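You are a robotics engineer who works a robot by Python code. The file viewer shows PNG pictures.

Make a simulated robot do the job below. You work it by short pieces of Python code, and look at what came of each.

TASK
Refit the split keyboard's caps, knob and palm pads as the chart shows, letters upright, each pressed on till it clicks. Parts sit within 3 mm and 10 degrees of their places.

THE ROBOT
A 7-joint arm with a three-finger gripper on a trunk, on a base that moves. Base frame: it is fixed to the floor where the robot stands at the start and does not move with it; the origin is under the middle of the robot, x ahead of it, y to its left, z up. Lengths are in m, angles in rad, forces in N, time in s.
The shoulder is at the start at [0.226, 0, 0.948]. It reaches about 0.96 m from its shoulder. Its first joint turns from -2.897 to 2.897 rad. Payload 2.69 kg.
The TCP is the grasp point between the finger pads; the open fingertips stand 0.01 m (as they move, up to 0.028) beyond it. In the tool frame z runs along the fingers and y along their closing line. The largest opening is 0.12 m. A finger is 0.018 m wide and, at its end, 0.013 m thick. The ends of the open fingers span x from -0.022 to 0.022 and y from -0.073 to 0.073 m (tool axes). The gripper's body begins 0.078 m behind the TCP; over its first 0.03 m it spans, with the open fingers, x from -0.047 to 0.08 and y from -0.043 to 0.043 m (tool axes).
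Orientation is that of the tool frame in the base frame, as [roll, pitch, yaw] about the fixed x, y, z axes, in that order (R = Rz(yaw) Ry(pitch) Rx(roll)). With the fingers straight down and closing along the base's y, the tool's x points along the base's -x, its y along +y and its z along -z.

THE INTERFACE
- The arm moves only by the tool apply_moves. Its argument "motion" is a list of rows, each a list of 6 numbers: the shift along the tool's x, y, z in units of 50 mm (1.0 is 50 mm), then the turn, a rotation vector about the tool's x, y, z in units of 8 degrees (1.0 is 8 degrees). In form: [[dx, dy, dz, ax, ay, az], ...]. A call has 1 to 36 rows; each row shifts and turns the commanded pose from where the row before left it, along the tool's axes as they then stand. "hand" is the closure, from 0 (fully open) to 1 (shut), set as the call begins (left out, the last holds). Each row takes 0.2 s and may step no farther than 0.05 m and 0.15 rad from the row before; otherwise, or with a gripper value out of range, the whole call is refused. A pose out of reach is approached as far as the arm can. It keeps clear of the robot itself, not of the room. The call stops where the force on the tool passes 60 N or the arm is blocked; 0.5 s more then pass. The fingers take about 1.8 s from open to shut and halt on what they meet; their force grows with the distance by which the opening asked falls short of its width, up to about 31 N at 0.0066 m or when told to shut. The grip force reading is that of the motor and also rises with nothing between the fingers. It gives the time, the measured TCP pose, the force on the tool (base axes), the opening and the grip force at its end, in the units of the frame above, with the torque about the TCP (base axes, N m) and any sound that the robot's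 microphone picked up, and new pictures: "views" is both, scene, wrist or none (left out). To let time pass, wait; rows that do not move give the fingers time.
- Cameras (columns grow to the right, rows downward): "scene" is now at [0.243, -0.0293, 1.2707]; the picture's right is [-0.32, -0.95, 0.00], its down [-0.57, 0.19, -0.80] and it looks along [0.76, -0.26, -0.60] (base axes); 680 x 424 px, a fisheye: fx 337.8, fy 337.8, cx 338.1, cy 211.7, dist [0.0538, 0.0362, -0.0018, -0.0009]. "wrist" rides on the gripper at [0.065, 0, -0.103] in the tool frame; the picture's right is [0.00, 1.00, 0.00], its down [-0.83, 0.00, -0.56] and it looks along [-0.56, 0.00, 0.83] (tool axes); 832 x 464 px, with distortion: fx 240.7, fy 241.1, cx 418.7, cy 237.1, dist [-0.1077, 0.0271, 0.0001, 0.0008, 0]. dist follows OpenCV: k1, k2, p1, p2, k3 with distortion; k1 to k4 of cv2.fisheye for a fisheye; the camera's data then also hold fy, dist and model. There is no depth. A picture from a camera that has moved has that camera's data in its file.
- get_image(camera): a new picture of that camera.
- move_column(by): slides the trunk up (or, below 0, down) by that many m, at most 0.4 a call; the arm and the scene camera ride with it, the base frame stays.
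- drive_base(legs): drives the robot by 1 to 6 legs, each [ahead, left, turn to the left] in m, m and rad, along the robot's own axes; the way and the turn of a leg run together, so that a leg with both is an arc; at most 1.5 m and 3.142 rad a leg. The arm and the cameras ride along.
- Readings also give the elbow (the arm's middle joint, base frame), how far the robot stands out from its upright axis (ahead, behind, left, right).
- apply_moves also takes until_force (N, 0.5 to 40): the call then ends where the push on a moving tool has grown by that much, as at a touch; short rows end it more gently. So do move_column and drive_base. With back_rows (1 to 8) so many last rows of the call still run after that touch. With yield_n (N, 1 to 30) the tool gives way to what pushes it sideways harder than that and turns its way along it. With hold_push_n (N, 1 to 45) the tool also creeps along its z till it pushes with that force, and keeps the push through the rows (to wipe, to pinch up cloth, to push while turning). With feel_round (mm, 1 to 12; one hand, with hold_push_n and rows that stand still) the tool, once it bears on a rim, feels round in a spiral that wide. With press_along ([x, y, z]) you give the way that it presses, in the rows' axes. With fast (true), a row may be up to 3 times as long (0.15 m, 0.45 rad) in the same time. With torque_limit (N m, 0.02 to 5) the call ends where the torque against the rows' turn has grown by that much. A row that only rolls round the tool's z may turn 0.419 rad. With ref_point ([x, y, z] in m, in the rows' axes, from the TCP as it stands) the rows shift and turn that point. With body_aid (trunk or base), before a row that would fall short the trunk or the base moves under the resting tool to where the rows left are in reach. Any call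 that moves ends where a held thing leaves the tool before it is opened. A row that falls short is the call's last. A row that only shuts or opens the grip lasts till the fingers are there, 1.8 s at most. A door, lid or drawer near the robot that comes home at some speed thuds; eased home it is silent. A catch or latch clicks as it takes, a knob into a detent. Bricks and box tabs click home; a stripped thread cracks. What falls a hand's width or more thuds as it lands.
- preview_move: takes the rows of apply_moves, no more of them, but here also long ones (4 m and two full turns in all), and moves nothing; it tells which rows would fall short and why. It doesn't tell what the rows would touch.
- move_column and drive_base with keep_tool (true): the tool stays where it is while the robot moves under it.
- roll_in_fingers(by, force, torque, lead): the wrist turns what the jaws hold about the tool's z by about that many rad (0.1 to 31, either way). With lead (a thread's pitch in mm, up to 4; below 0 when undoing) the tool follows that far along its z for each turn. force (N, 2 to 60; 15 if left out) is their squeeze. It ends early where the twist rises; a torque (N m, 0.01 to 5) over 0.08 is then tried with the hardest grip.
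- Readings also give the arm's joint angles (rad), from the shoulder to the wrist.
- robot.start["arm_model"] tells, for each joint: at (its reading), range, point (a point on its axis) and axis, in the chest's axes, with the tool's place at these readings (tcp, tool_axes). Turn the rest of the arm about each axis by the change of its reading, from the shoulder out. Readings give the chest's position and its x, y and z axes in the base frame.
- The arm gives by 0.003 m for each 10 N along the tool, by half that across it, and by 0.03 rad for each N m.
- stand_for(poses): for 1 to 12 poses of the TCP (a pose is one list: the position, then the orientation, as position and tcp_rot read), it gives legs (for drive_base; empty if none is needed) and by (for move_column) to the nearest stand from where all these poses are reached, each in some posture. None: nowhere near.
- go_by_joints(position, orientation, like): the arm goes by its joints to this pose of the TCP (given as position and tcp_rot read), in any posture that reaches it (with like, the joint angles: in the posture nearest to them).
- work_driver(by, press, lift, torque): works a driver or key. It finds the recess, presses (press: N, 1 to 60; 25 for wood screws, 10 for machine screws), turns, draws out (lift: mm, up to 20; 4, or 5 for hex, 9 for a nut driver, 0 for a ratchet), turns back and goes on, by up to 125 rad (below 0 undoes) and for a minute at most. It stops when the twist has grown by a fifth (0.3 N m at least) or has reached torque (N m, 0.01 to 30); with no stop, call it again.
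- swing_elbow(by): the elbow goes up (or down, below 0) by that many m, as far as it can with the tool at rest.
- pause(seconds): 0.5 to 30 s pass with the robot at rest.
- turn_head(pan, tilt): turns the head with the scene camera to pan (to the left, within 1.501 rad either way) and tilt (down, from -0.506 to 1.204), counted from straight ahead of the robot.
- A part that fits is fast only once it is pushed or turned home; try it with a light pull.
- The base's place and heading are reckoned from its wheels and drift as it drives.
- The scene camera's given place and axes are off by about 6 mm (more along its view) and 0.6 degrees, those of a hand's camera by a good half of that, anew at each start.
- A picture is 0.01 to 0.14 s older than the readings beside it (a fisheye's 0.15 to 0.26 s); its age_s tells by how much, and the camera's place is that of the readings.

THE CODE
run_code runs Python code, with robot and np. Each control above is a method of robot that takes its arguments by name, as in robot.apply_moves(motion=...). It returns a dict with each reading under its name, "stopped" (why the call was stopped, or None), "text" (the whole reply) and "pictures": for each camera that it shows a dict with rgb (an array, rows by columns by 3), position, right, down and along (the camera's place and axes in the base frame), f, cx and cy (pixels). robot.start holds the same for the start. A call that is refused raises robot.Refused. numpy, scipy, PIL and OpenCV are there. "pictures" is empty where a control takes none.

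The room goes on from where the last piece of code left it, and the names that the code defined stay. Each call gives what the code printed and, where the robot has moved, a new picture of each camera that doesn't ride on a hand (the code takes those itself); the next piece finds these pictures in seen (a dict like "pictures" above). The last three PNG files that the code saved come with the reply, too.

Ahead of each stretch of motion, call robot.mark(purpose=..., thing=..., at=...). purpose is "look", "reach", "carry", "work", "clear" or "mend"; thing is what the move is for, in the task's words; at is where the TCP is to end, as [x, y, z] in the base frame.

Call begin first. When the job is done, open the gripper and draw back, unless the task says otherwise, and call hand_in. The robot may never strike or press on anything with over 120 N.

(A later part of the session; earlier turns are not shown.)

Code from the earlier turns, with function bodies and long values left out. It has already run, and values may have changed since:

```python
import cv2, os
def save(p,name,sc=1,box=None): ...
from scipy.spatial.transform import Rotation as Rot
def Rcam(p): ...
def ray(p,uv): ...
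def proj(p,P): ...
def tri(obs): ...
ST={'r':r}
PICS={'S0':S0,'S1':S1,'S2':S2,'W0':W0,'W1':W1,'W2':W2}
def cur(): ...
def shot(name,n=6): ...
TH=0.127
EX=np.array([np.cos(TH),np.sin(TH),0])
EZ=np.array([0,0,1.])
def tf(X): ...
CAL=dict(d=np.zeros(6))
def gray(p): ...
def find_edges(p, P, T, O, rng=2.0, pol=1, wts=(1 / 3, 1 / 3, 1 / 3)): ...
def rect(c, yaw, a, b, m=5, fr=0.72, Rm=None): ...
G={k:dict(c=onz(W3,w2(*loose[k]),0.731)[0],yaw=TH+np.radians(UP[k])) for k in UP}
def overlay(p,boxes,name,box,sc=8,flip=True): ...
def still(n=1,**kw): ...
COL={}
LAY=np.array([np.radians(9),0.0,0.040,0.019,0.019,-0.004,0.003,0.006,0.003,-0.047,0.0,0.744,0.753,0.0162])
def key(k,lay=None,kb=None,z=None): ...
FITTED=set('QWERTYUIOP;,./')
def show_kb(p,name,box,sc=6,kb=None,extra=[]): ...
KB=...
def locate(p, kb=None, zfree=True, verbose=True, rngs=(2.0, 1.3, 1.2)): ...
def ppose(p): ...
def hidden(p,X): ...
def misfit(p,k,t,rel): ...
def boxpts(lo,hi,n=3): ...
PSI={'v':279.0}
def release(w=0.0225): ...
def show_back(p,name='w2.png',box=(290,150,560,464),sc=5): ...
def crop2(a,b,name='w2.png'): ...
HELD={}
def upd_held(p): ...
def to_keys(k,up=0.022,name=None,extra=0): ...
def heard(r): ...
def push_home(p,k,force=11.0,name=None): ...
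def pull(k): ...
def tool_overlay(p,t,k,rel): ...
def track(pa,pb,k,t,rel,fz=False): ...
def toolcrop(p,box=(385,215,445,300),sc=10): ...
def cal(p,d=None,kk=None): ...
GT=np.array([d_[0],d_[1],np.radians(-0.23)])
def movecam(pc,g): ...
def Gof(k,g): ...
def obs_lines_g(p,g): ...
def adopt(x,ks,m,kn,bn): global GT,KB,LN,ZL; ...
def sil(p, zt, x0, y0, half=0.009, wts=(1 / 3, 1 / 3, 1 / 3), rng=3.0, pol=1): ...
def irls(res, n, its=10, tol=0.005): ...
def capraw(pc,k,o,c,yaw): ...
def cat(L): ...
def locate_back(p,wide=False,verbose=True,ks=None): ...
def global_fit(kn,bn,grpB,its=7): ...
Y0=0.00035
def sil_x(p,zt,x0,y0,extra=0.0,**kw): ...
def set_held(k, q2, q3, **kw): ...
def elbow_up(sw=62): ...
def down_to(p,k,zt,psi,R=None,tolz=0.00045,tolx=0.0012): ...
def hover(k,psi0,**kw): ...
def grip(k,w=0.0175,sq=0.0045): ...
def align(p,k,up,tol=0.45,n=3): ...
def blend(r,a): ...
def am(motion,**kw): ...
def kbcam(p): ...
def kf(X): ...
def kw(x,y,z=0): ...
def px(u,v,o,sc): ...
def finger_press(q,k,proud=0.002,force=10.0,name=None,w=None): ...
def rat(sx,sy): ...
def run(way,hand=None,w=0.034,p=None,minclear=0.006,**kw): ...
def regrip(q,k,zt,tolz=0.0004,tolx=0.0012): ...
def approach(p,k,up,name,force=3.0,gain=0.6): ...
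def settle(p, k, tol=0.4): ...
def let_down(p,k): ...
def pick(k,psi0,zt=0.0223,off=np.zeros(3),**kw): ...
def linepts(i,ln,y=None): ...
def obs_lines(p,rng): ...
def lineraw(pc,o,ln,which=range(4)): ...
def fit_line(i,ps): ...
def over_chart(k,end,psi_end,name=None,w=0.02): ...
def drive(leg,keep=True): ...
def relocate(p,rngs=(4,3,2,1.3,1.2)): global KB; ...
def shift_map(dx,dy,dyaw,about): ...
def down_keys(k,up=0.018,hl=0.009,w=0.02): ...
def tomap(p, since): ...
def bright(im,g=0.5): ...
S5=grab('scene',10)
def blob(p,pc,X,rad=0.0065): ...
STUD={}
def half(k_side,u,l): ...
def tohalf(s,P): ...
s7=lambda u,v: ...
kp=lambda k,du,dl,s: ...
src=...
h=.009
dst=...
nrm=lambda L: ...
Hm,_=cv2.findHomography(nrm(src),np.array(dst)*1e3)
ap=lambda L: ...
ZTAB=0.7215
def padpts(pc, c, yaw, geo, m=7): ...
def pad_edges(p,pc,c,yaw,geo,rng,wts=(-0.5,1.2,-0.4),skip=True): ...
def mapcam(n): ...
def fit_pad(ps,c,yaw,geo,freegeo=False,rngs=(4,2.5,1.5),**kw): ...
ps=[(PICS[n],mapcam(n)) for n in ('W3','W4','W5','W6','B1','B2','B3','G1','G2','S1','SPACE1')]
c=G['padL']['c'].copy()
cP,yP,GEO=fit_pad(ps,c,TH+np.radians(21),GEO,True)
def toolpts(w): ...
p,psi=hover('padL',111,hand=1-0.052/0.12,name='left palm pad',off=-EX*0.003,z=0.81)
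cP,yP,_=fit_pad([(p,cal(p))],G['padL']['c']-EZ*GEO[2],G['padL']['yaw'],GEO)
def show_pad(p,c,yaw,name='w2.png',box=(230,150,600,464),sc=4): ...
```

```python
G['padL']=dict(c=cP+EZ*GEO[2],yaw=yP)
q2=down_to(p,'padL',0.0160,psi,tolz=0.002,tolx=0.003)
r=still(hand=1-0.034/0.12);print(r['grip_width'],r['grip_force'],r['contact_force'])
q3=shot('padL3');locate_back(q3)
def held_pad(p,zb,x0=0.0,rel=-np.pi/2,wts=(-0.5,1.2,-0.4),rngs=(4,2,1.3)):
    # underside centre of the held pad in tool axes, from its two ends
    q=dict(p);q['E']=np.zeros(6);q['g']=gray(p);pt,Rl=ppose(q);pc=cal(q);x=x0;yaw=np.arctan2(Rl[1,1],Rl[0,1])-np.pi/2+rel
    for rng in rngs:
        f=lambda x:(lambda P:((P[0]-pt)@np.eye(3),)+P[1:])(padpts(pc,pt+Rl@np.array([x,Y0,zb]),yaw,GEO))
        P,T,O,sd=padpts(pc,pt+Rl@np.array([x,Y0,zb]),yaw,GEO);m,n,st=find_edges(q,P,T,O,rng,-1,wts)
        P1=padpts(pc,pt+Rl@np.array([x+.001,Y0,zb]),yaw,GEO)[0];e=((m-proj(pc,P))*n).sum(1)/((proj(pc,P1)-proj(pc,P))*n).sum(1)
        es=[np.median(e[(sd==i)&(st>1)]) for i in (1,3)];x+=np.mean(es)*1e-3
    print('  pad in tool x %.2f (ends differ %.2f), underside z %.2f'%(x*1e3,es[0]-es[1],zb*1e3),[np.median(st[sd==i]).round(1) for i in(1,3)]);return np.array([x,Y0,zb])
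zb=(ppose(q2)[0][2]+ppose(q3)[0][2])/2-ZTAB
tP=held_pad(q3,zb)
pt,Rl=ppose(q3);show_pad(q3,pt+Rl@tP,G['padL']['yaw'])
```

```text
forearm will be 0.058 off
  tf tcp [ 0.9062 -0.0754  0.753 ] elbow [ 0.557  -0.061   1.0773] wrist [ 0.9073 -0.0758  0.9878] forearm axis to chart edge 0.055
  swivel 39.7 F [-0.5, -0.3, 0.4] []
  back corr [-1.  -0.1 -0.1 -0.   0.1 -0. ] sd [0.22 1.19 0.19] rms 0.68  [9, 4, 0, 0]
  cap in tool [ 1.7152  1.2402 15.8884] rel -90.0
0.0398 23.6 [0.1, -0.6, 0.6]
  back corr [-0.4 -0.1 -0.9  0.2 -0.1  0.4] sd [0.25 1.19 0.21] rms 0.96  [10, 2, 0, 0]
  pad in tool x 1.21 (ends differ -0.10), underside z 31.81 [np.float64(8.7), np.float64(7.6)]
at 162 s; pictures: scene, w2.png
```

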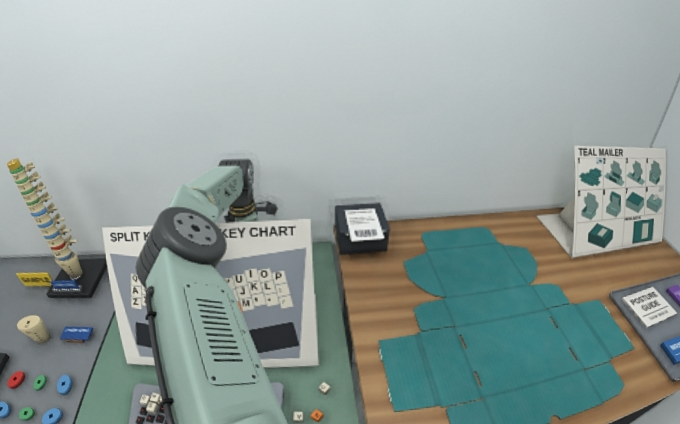

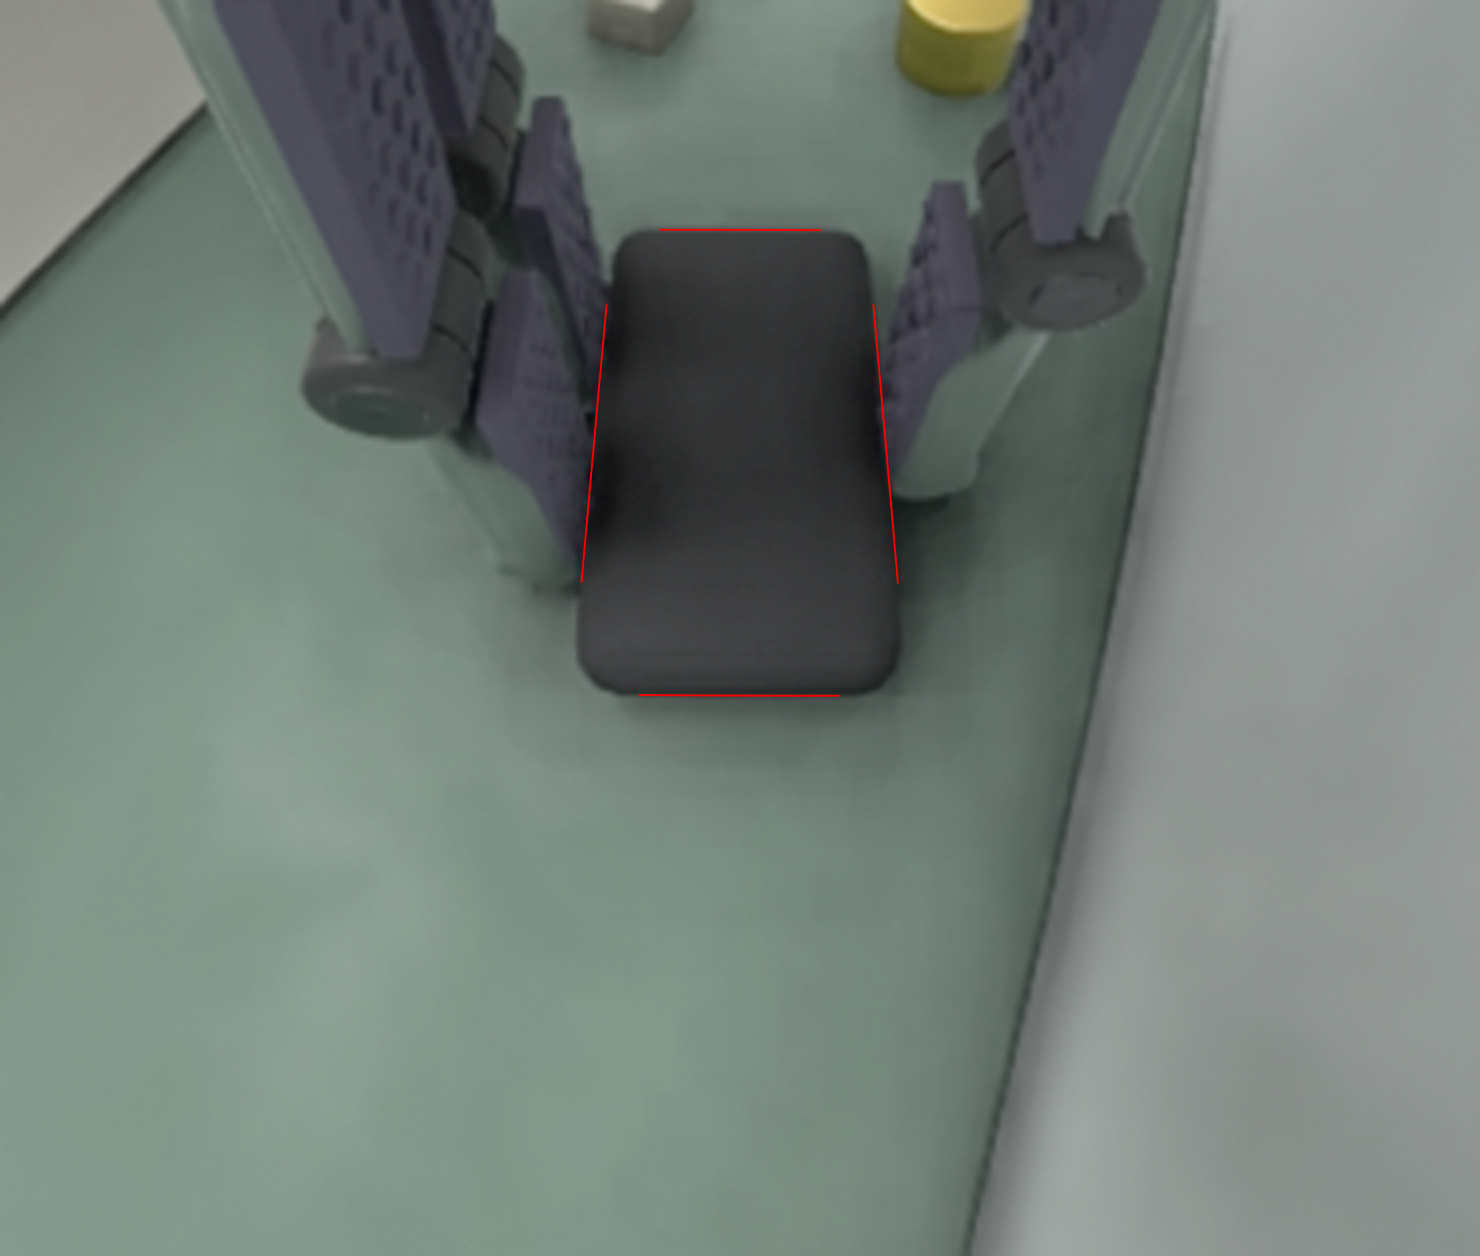

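```python
_key0=key
def key(k,lay=None,kb=None,z=None):
    if k not in ('padL','padR','knob'): return _key0(k,lay,kb,z)
    lay=LAY if lay is None else lay;kb=KB if kb is None else kb
    s={'padL':1,'padR':-1,'knob':0}[k];xy=half(s,-0.080,0.044) if s else np.array([0.01974,0.0]);c,sn=np.cos(kb[2]),np.sin(kb[2])
    return np.array([kb[0]+c*xy[0]-sn*xy[1],kb[1]+sn*xy[0]+c*xy[1],lay[12]-0.017]),kb[2]-s*lay[0]
def hidden(p,X):
    pt,Rl=ppose(p);c=Rl.T@(cal(p)['position']-pt);x=(np.atleast_2d(X)-pt)@Rl
    w=p['r']['grip_width'];zt=0.027 if w<0.07 else 0.011
    bx=[((-.024,w/2-.0005,-.03),(.024,w/2+.016,zt+.001)),((-.011,-w/2-.016,-.03),(.011,-w/2+.0005,zt+.001)),((-.026,w/2,-.1),(.026,w/2+.026,zt-.035)),((-.013,-w/2-.026,-.1),(.013,-w/2,zt-.035)),((-.03,-.05,-.15),(.03,.05,-.075))]
    if p.get('held'): h=p['held'];bx.append(((-h-.002,-w/2-.001,.02 if h<0.01 else .012),(h+.002,w/2+.002,.037)))
    d=x-c;out=np.zeros(len(x),bool)
    for lo,hi in bx:
        t0=(np.array(lo)-c)/d;t1=(np.array(hi)-c)/d
        a=np.minimum(t0,t1).max(1);b=np.maximum(t0,t1).min(1);out|=(a<b)&(a<1)&(b>0)
    uv=proj(cal(p),X);out|=(uv[:,0]<6)|(uv[:,0]>825)|(uv[:,1]<6)|(uv[:,1]>457)
    return out
HL={'v':0.009};_upd=upd_held
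def kshot(name,hl='auto',n=6):
    p=shot(name,n);p['fitted']=set(k for k in FITTED if k in COL or k in('SPACE','ENTER'));p['held']=HL['v'] if hl=='auto' else hl;locate(p);return p
def upd_held(p):
    if HELD['k'][:3]=='pad': HELD['t']=held_pad(p,HELD['t'][2],HELD['t'][0],HELD['rel'],wts=(1/3,1/3,1/3),rngs=(3,1.5));return HELD['t']
    if HELD['k']=='knob': return HELD['t']
    return _upd(p)
HELD.update(k='padL',t=tP,rel=-np.pi/2);HL['v']=0.037
p=to_keys('padL',up=0.016,name='left palm pad')
show_kb(p,'w2.png',(230,100,620,464),sc=4,kb=p['kb'])
```

```text
rows 24 {'chart': 0.03, 'wall': 0.01, 'gusset': 0.105, 'printer': 0.161} 
  t 167.3 err [1.1922 1.1813 0.3506] F [0.1, 0.9, -0.7] w 0.0398 23.9 q [-1.976, 1.665, 1.656, 2.325, 1.564, 1.442, 1.607]
  kb shift mm [-3.1664 -0.8577] yaw 0.00 dz 0.05 sd [0.1018 0.0404 0.9647 0.1223] rms 0.38 dfcvTBGSQWER
  pad in tool x 1.33 (ends differ 0.08), underside z 31.81 [np.float64(25.5), np.float64(23.3)]
  cap off: tool x -0.72 y -2.77, above seat 16.31 mm, yaw 0.18 deg, tilt [0.0663 0.1028]
at 167 s; pictures: scene, w2.png
```

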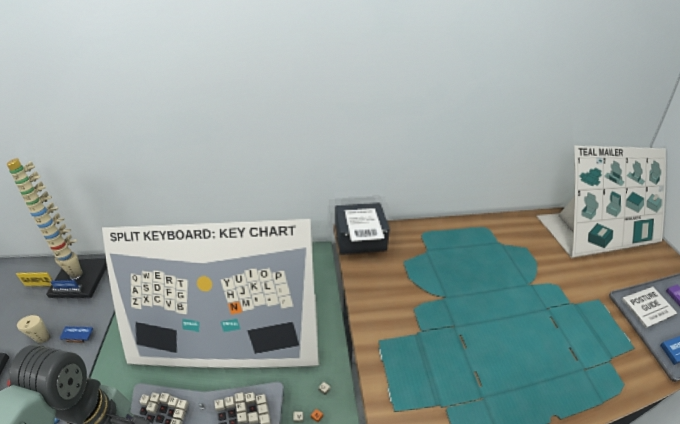

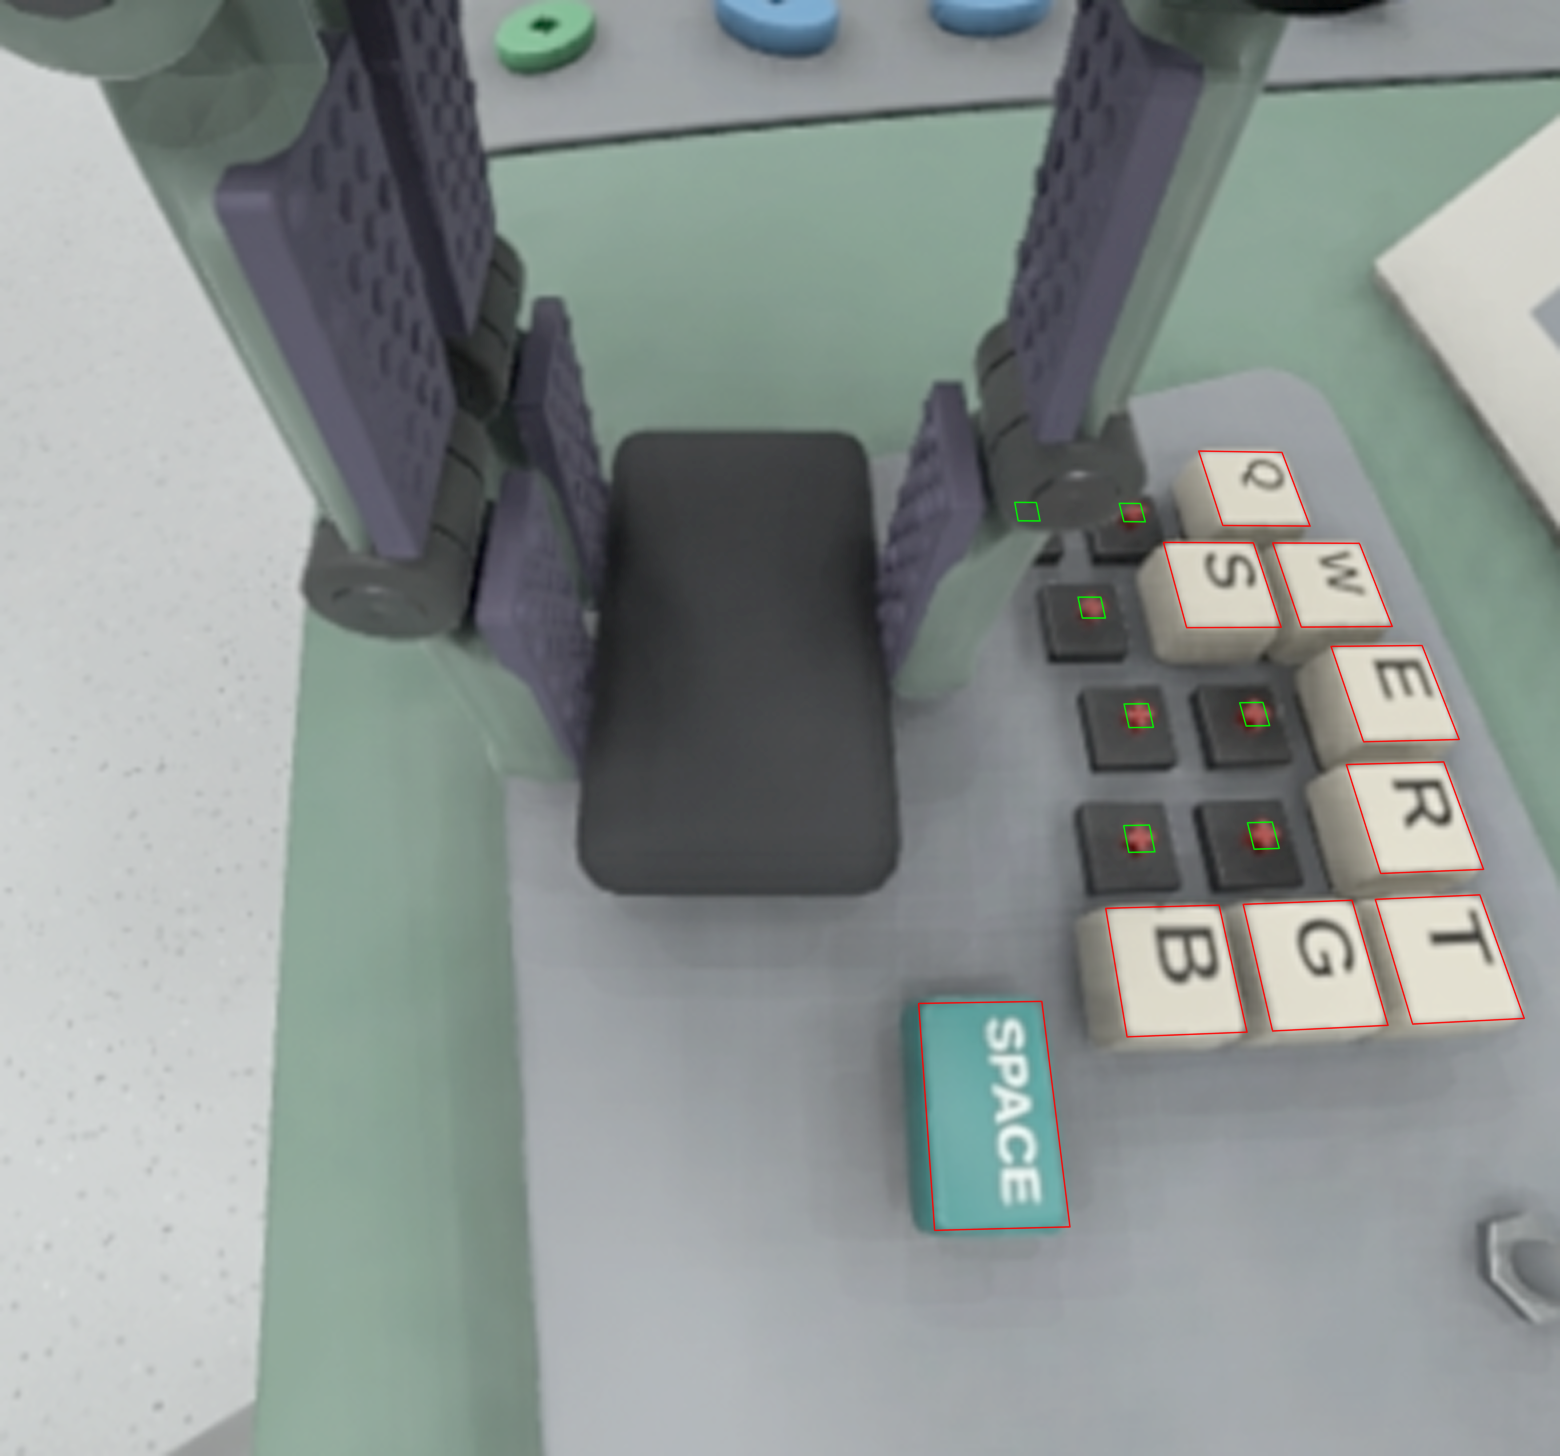

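```python
import inspect
names=[n for n,v in globals().items() if callable(v) and getattr(v,'__module__',None) in ('__main__',None,'builtins') and hasattr(v,'__code__')]
p=approach(p,'padL',0.0095,'padL5')
p=align(p,'padL',0.009,0.5)
save(p['rgb'][::-1,::-1],'w1.png',2,(130,100,700,464))
print(p['r']['grip_width'],p['r']['grip_force'],p['r']['contact_force'])
```

```text
cap off: tool x -0.72 y -2.77, above seat 16.31 mm, yaw 0.18 deg, tilt [0.0663 0.1028]
  F [0.8, 0.3, -0.5] []
  kb shift mm [-1.0259  0.9308] yaw -0.03 dz 0.76 sd [0.0993 0.0402 0.9323 0.1129] rms 0.41 dfcvTBGSQWER
  pad in tool x 1.33 (ends differ 0.09), underside z 31.81 [np.float64(24.2), np.float64(19.2)]
  cap off: tool x 0.14 y -0.86, above seat 9.55 mm, yaw 0.25 deg, tilt [0.1426 0.0515]
  cmd [-0.1374  0.6185  0.5527] F [-1.3, 0.3, 0.0] [-1.984, 1.658, 1.676, 2.332, 1.581, 1.433, 1.609]
  kb shift mm [-1.1236  0.129 ] yaw 0.06 dz 0.07 sd [0.0999 0.0403 0.9309 0.1119] rms 0.43 dfcvTBGSQWER
  pad in tool x 1.32 (ends differ 0.09), underside z 31.81 [np.float64(24.5), np.float64(20.1)]
  cap off: tool x 0.23 y 0.67, above seat 9.33 mm, yaw 0.27 deg, tilt [0.164  0.0336]
  cmd [-0.1983 -0.611   0.3308] F [0.5, 0.5, -0.2] [-1.984, 1.658, 1.676, 2.33, 1.581, 1.433, 1.609]
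  kb shift mm [-1.1549  0.07  ] yaw 0.05 dz 0.12 sd [0.1007 0.0404 0.9326 0.1115] rms 0.44 dfcvTBGSQWER
  pad in tool x 1.33 (ends differ 0.12), underside z 31.81 [np.float64(24.0), np.float64(19.8)]
  cap off: tool x 0.30 y 0.66, above seat 9.37 mm, yaw 0.26 deg, tilt [0.1525 0.0275]
  cmd [-0.2544 -0.6003  0.3685] F [-0.6, 0.0, 0.0] [-1.981, 1.656, 1.679, 2.328, 1.585, 1.431, 1.607]
  kb shift mm [-0.8532  0.3047] yaw 0.00 dz -0.40 sd [0.1004 0.0401 0.9314 0.1115] rms 0.46 dfcvTBGSQWER
  pad in tool x 1.35 (ends differ 0.15), underside z 31.81 [np.float64(24.0), np.float64(19.9)]
  cap off: tool x 0.29 y -0.35, above seat 8.33 mm, yaw 0.21 deg, tilt [ 0.0984 -0.0221]
0.0398 24.0 [-0.6, 0.0, 0.0]
at 170 s; pictures: scene, w1.png
```

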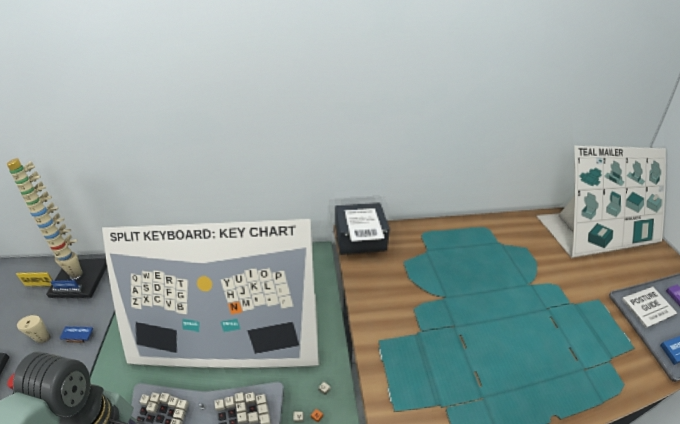

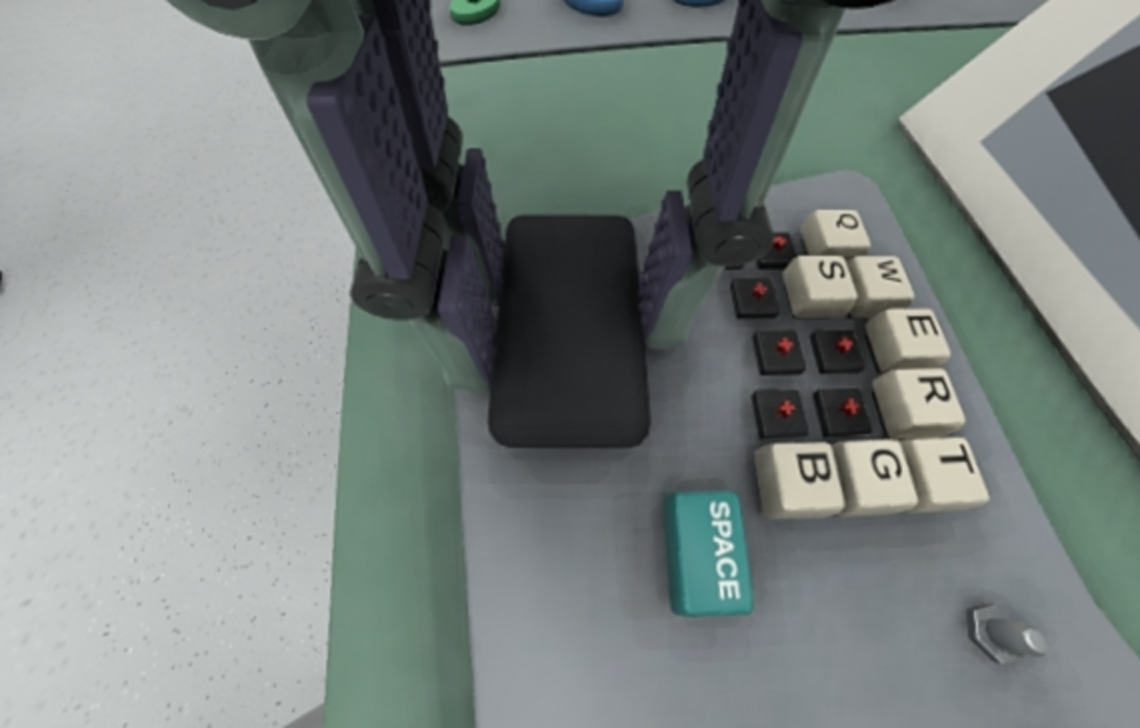

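```python
def push_home(p,k,force=11.0,name=None,over=None):
    e=p['e'];h=-e[2];over=over or max(4.5,force*0.3+1.5);n=int(np.ceil((h+over)/1.5));rw=[[0,0,0.03,0,0,0] for i in range(n)]
    rw[0][0]=float(-e[0]*0.7/50);rw[0][1]=float(-e[1]*0.7/50)
    robot.mark(purpose='work',thing=name or 'cap '+k,at=[float(v) for v in cur()[0]-EZ*h*1e-3])
    r=robot.apply_moves(motion=rw,until_force=force);ST['r']=r;print('  F',r['contact_force'],r['ft_torque'],heard(r))
    q=kshot(k+'7');upd_held(q);q['e']=misfit(q,k,HELD['t'],HELD['rel']);return q,any('snap' in l for l in heard(r))
p,ok=push_home(p,'padL',16,name='left palm pad');print(ok);print(p['r']['text'])
save(p['rgb'][::-1,::-1],'w1.png',2,(130,100,700,464))
```

```text
>>> heard: snap
  F [0.1, -0.2, -3.5] [-0.01, 0.02, -0.01] ['heard: snap', "stopped in row 10: the force on the tool changed by as much as was asked; the commanded pose now lies on the row's line, as far along as the tool got"]
  kb shift mm [-0.9401 -0.2197] yaw -0.06 dz -1.05 sd [0.0946 0.0378 0.8799 0.0992] rms 0.48 dfcvTBGSQWER
  pad in tool x 1.33 (ends differ 0.10), underside z 31.81 [np.float64(21.8), np.float64(21.7)]
  cap off: tool x -0.18 y -0.16, above seat -0.57 mm, yaw 0.25 deg, tilt [-0.1073  0.0293]
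True
time: 172.3
position: [0.722, -0.1757, 0.7714]
tcp_rot: [3.139, 0.001, -1.625]
contact_force: [0.1, -0.2, -3.5]
ft_torque: [-0.01, 0.02, -0.01]
grip_width: 0.0398
grip_force: 23.8
joint angles: [-1.976, 1.649, 1.702, 2.325, 1.604, 1.422, 1.604]
elbow: [0.3665, -0.2056, 1.0621]
joints allow a turn about the tool's z of: [1.396, -4.538]
trunk travel left (down, up): [-0.616, -0.002]
robot x, y, heading: [0.3648, -0.5686, 0.33]
stands out: [0.512, 0.306, 0.405, 0.306]
chest position: [0.4859, -0.5278, 1.039]
chest axes: [[0.9471, 0.3208, -0.0002], [-0.3208, 0.9471, -0.0001], [0.0002, 0.0002, 1.0]]
head pan, tilt: [-0.325, 0.641]
heard: snap
stopped in row 10: the force on the tool changed by as much as was asked; the commanded pose now lies on the row's line, as far along as the tool got
at 172 s; pictures: scene, w1.png
```

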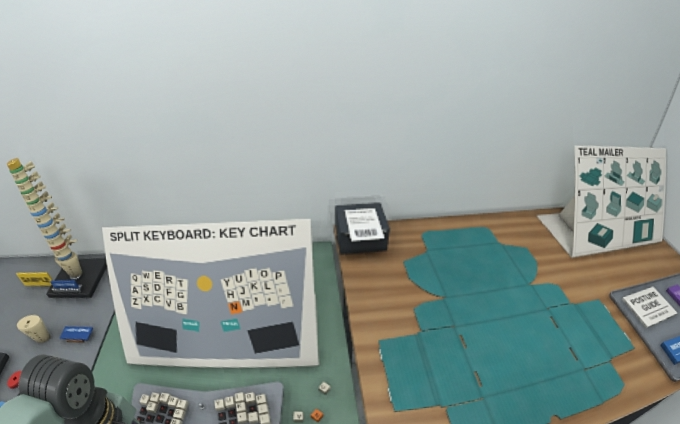

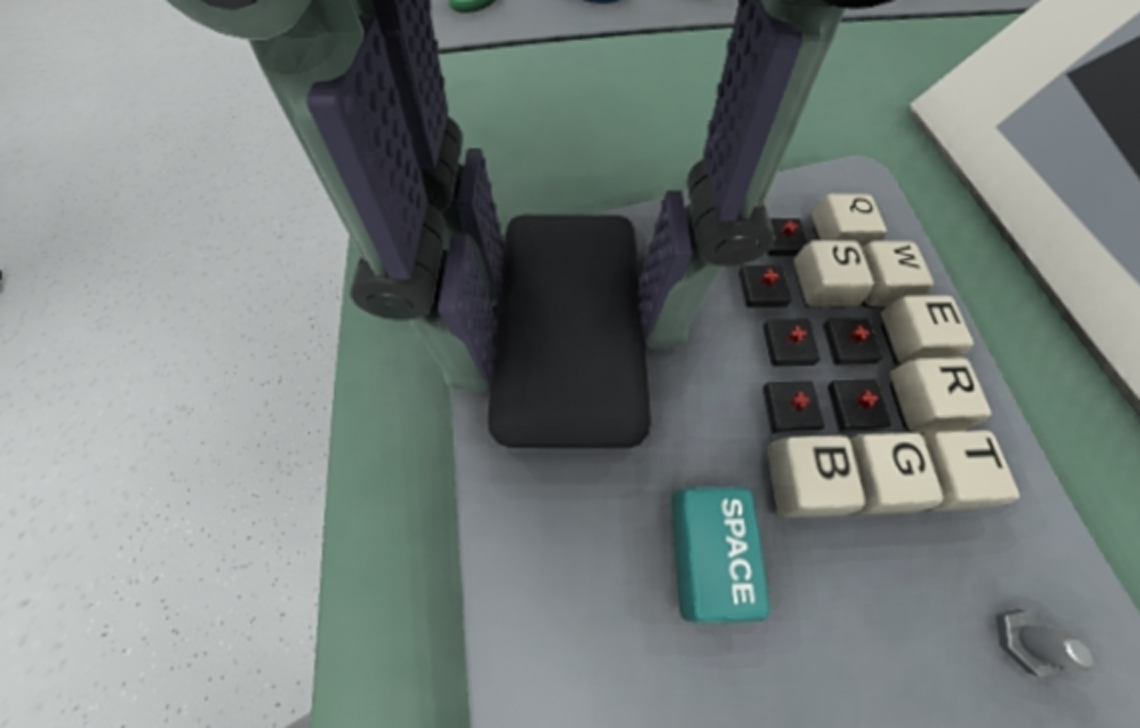

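```python
FITTED.add('padL');HL['v']=0.009
robot.mark(purpose='clear',thing='left palm pad',at=[float(v) for v in cur()[0]+EZ*0.035])
r=release(0.05);print(r['grip_width'],heard(r))
r=robot.apply_moves(motion=[[0,0,-0.25,0,0,0],[0,0,-0.45,0,0,0]]);ST['r']=r;print(heard(r))
q=kshot('padL8',None);save(q['rgb'][::-1,::-1],'w1.png',2,(130,100,700,464))
print(PSI)
p,psi=hover('F',60);print(psi);show_back(p)
```

```text
0.05 ['mean force: [0.17, -0.03, -1.11]']
[]
  kb shift mm [-0.7772 -0.2498] yaw 0.10 dz 0.26 sd [0.1121 0.0434 1.0178 0.1499] rms 0.35 dfxcvTBGSQWER
{'v': np.float64(79.37557396255343)}
  rows 21 {'chart': 0.027, 'wall': 0.078, 'gusset': 0.063, 'printer': 0.191} 
  t 178.4 err [ 0.2576 -2.323   1.2   ] F [0.1, -0.5, 0.5] w 0.0259 0.0 q [-0.672, 1.686, 1.716, 1.281, 1.415, 1.466, 1.696]
  tf tcp [ 0.8271 -0.0554  0.8072] elbow [0.482  0.0513 1.0748] wrist [ 0.8267 -0.0538  1.0424] forearm axis to chart edge 0.069
  elbow up 0.136 swivel 61.6  []
  back corr [-0.2  0.7  0.2  0.5 -0.5  3.6] sd [0.1  0.13 0.18] rms 0.54 FHL [13, 13, 0, 0]
  cap in tool (array([-0.002 ,  0.0005,  0.0728]), np.float64(1.5691070195274008))
60.32018034969707
at 180 s; pictures: scene, w1.png, w2.png
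```

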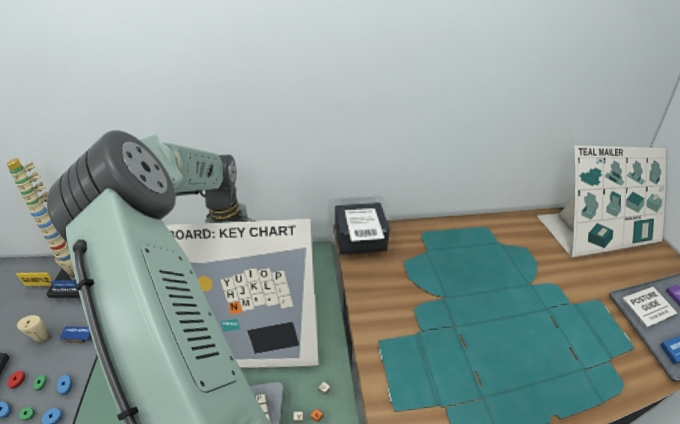

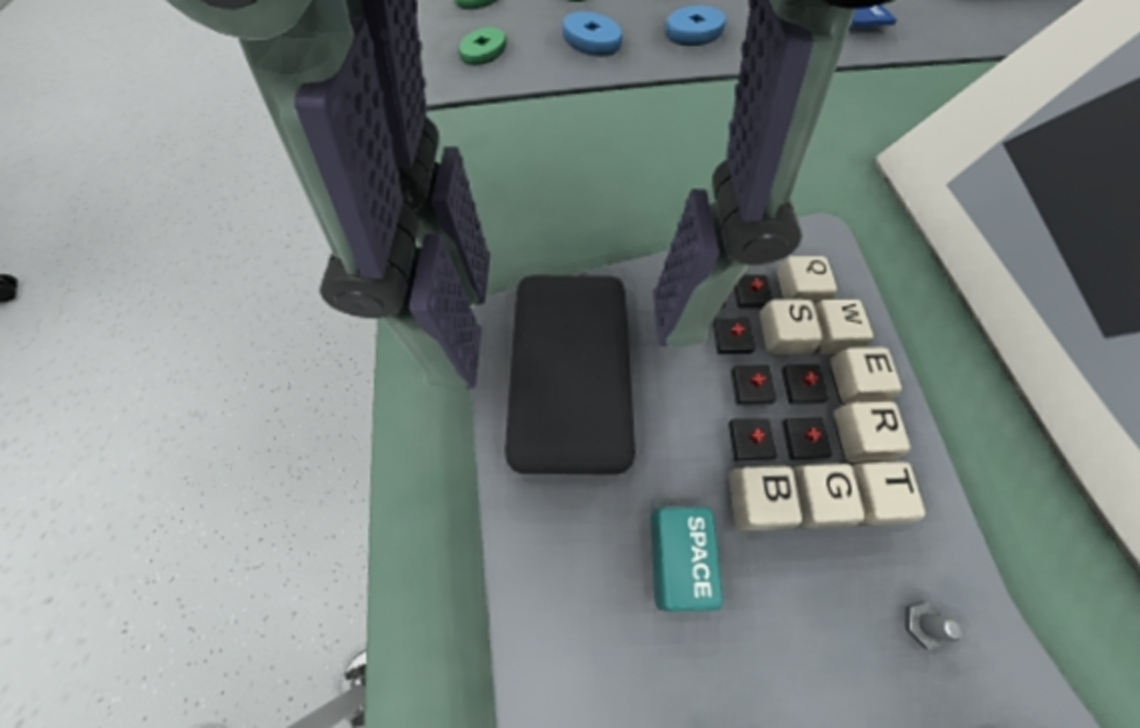

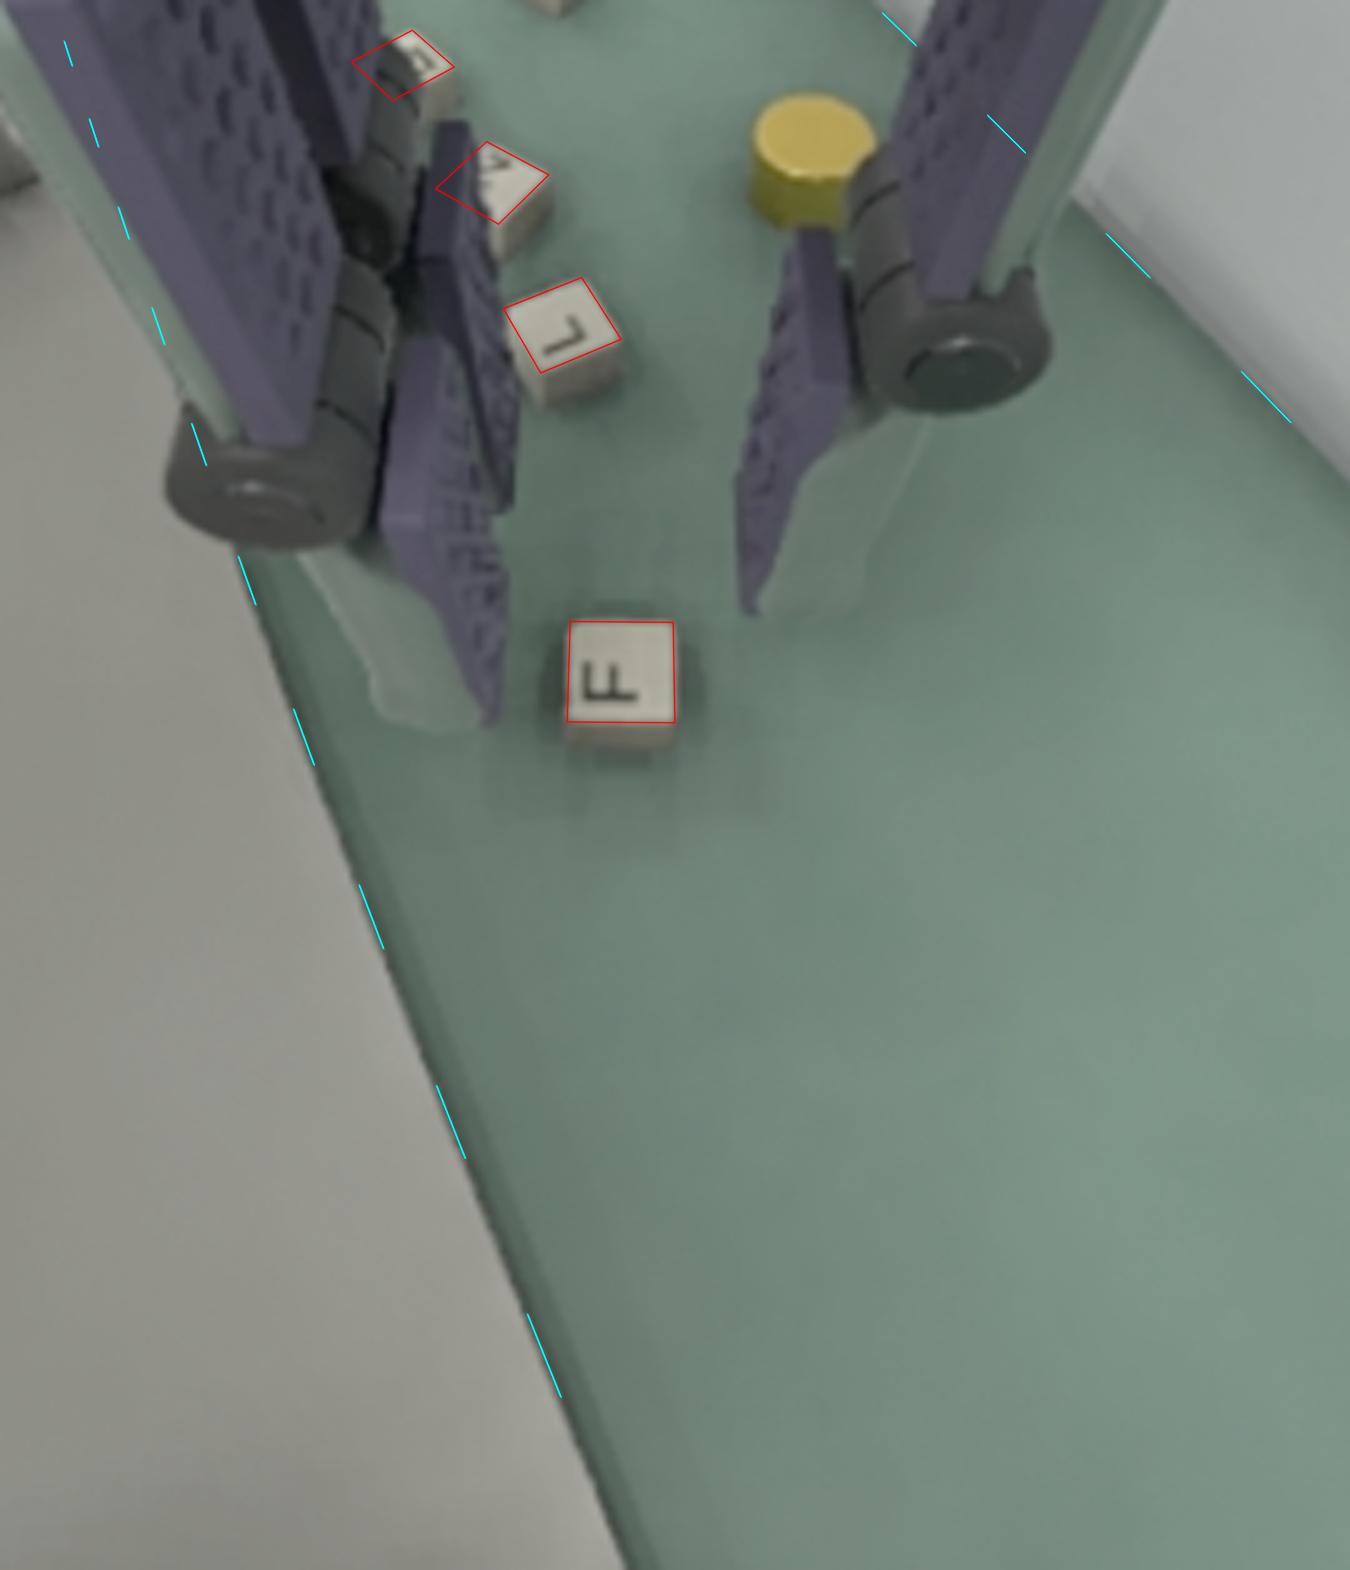

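```python
k='F';q2=down_to(p,k,0.0222,psi);q3=grip(k);set_held(k,q2,q3);crop2(q2,q3)
```

```text
forearm will be 0.053 off
  tf tcp [ 0.8286 -0.0521  0.7564] elbow [ 0.509  -0.0104  1.1576] wrist [ 0.8278 -0.0515  0.9915] forearm axis to chart edge 0.052
  swivel 51.0 F [-0.6, -0.7, -0.4] []
  back corr [ 0.3  0.4 -0.9  1.  -0.1  3.3] sd [0.07 0.11 0.15] rms 1.05 FL [9, 11, 0, 0]
  cap in tool [ 0.2567  0.8015 23.2005] rel 89.9
  back corr [ 0.7 -0.5 -0.6  0.9 -0.4  3.4] sd [0.06 0.11 0.14] rms 0.79 FL [9, 11, 0, 0]
  cap in tool [ 0.2954 -0.6331 22.4886] rel 89.8
  grip 0.0176 17.7 [0.8, -0.9, 0.1] ['mean force: [-0.03, -0.06, 0.01]']
  back corr [ 1.4 -0.1 -1.1 -0.  -0.5  2.1] sd [0.09 0.23 0.18] rms 0.71 L [9, 11, 0, 0]
  held z 22.23, x by outline [ 0.4373 -0.319 ] by map+letter 0.28 ncc 0.98
at 183 s; pictures: scene, w2.png
```

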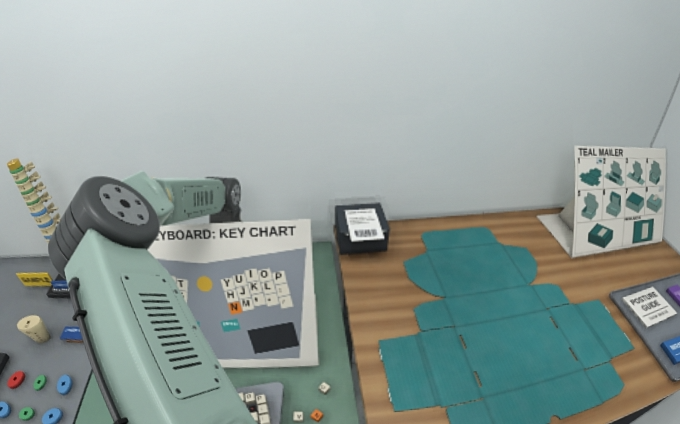

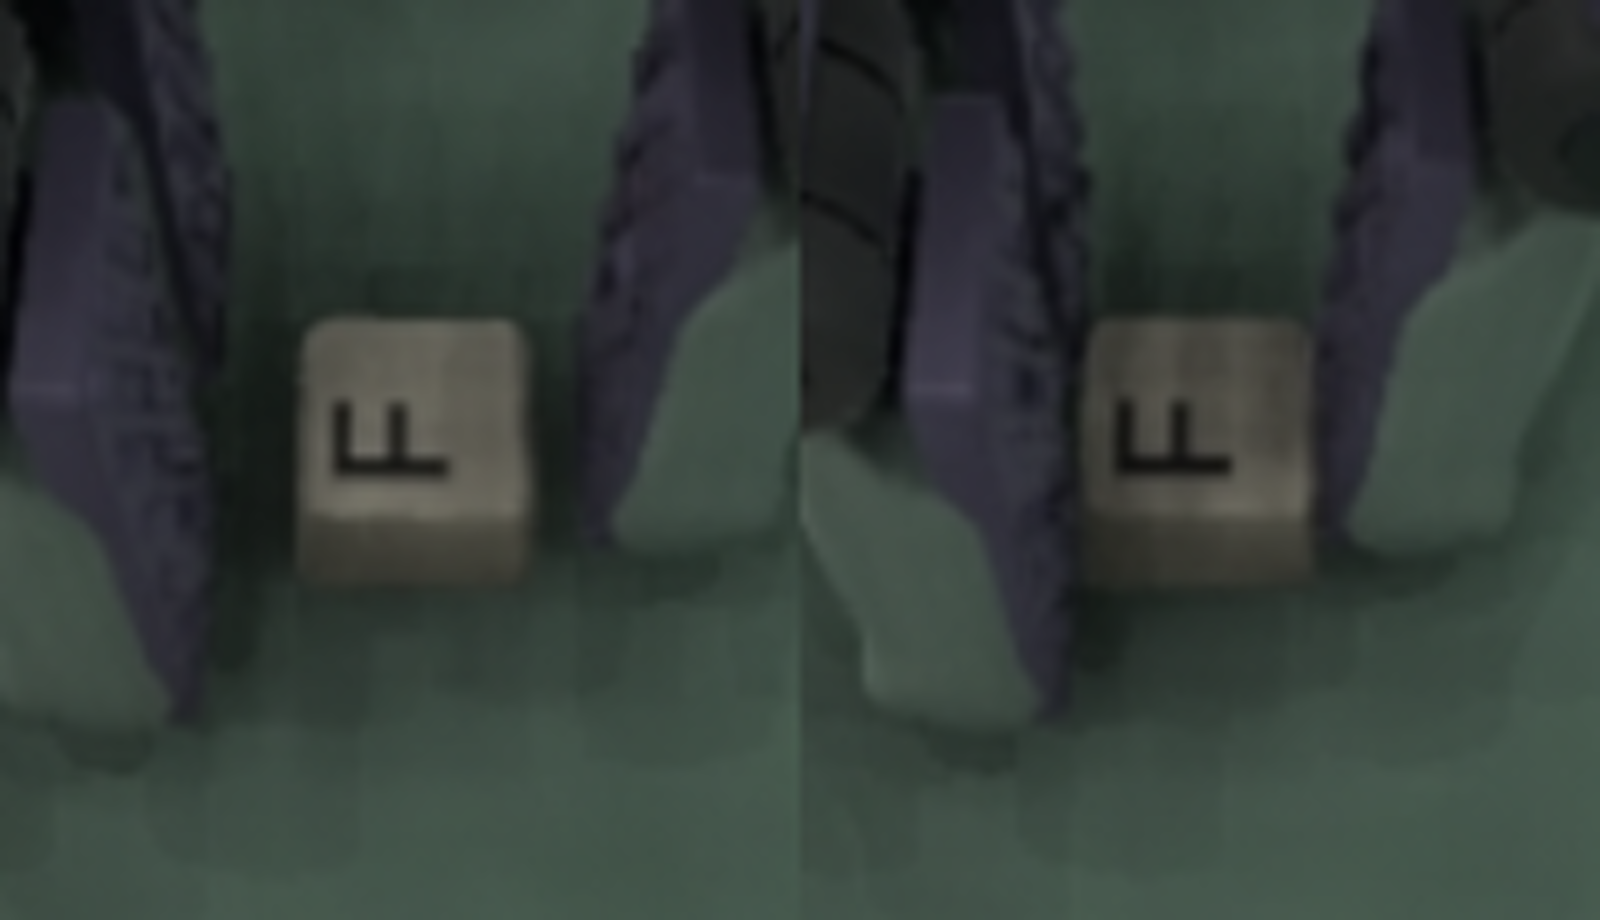

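```python
assert q3['r']['grip_width']>0.017
p=to_keys(k,up=0.018);p=approach(p,k,0.0062,k+'5');p=settle(p,k,0.45)
show_kb(p,'w1.png',(290,130,560,340),5)
```

```text
rows 33 {'chart': 0.03, 'wall': 0.078, 'gusset': 0.057, 'printer': 0.19} 
  t 190.1 err [-1.2514 -3.5284  0.8278] F [0.3, -0.1, 0.0] w 0.0176 18.0 q [-1.71, 1.822, 1.707, 2.29, 1.464, 1.302, -1.73]
  kb shift mm [-0.4273  1.1412] yaw 0.03 dz 0.44 sd [0.1003 0.0404 1.0086 0.1817] rms 0.83 adzxcnSQWE
  held at [ 0.3587  0.3344 22.234 ] rel 89.6 ncc 0.97
  cap off: tool x -4.33 y -0.72, above seat 17.78 mm, yaw -0.26 deg, tilt [ 0.2673 -0.1911]
  cap off: tool x -4.33 y -0.72, above seat 17.78 mm, yaw -0.26 deg, tilt [ 0.2673 -0.1911]
  F [0.3, 0.2, 0.0] []
  kb shift mm [-0.4251  1.7388] yaw 0.05 dz 0.43 sd [0.0986 0.0456 0.9858 0.1626] rms 0.82 adzxchGSQWE
  held at [ 0.3353  0.3481 22.234 ] rel 89.9 ncc 0.99
  cap off: tool x 2.16 y 1.48, above seat 7.34 mm, yaw 0.15 deg, tilt [ 0.2027 -0.0539]
  cmd [-1.7381 -1.1319  2.2245] F [0.0, -0.7, -0.2] [-1.703, 1.808, 1.74, 2.274, 1.492, 1.286, -1.73]
  kb shift mm [0.9433 1.5305] yaw -0.13 dz -0.90 sd [0.1349 0.0455 1.3594 0.1626] rms 0.93 adzxcGSQWE
  held at [ 0.3335  0.3502 22.234 ] rel 90.0 ncc 0.99
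  cap off: tool x 1.01 y -0.00, above seat 5.41 mm, yaw 0.30 deg, tilt [ 0.271  -0.0868]
  cmd [-0.8267  0.0824  0.2959] F [-0.3, 0.2, -0.5] [-1.703, 1.799, 1.735, 2.278, 1.497, 1.297, -1.733]
  kb shift mm [-1.2758  0.9069] yaw -0.04 dz -0.39 sd [0.1446 0.0455 1.4305 0.1662] rms 0.83 adzxcGSQWE
  held at [ 0.3303  0.351  22.234 ] rel 90.0 ncc 0.99
  cap off: tool x -0.31 y -0.24, above seat 5.58 mm, yaw 0.17 deg, tilt [ 0.0984 -0.146 ]
  cmd [0.2105 0.2232 1.4646] F [0.0, 0.2, 0.0] [-1.703, 1.798, 1.738, 2.278, 1.501, 1.295, -1.733]
  kb shift mm [-0.1324  0.6901] yaw 0.19 dz 0.37 sd [0.1366 0.0433 1.3286 0.1577] rms 0.83 adzxcGSQWE
  held at [ 0.3377  0.3481 22.234 ] rel 90.1 ncc 0.99
  cap off: tool x -0.12 y -0.53, above seat 4.12 mm, yaw 0.03 deg, tilt [ 0.2031 -0.1532]
  cmd [0.05   0.4867 0.0044] F [-1.4, -0.3, -0.1] [-1.7, 1.796, 1.74, 2.274, 1.503, 1.295, -1.735]
  kb shift mm [-0.0442 -0.3093] yaw -0.02 dz 1.05 sd [0.0961 0.0434 0.961  0.1553] rms 0.87 adzxchGSQWE
  held at [ 0.3407  0.3455 22.234 ] rel 89.8 ncc 0.99
  cap off: tool x -0.04 y 0.59, above seat 3.08 mm, yaw 0.23 deg, tilt [ 0.1703 -0.1914]
  cmd [-0.0244 -0.4113 -1.0343] F [-0.1, 0.2, 0.4] [-1.7, 1.798, 1.738, 2.276, 1.501, 1.295, -1.735]
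  kb shift mm [-0.7951  1.3313] yaw -0.08 dz 0.58 sd [0.1056 0.0421 1.0537 0.1379] rms 0.88 adzxchGSQWE
  held at [ 0.3357  0.3506 22.234 ] rel 90.0 ncc 0.99
  cap off: tool x -0.03 y 0.78, above seat 4.28 mm, yaw 0.21 deg, tilt [ 0.2138 -0.1258]
at 194 s; pictures: scene, w1.png
```

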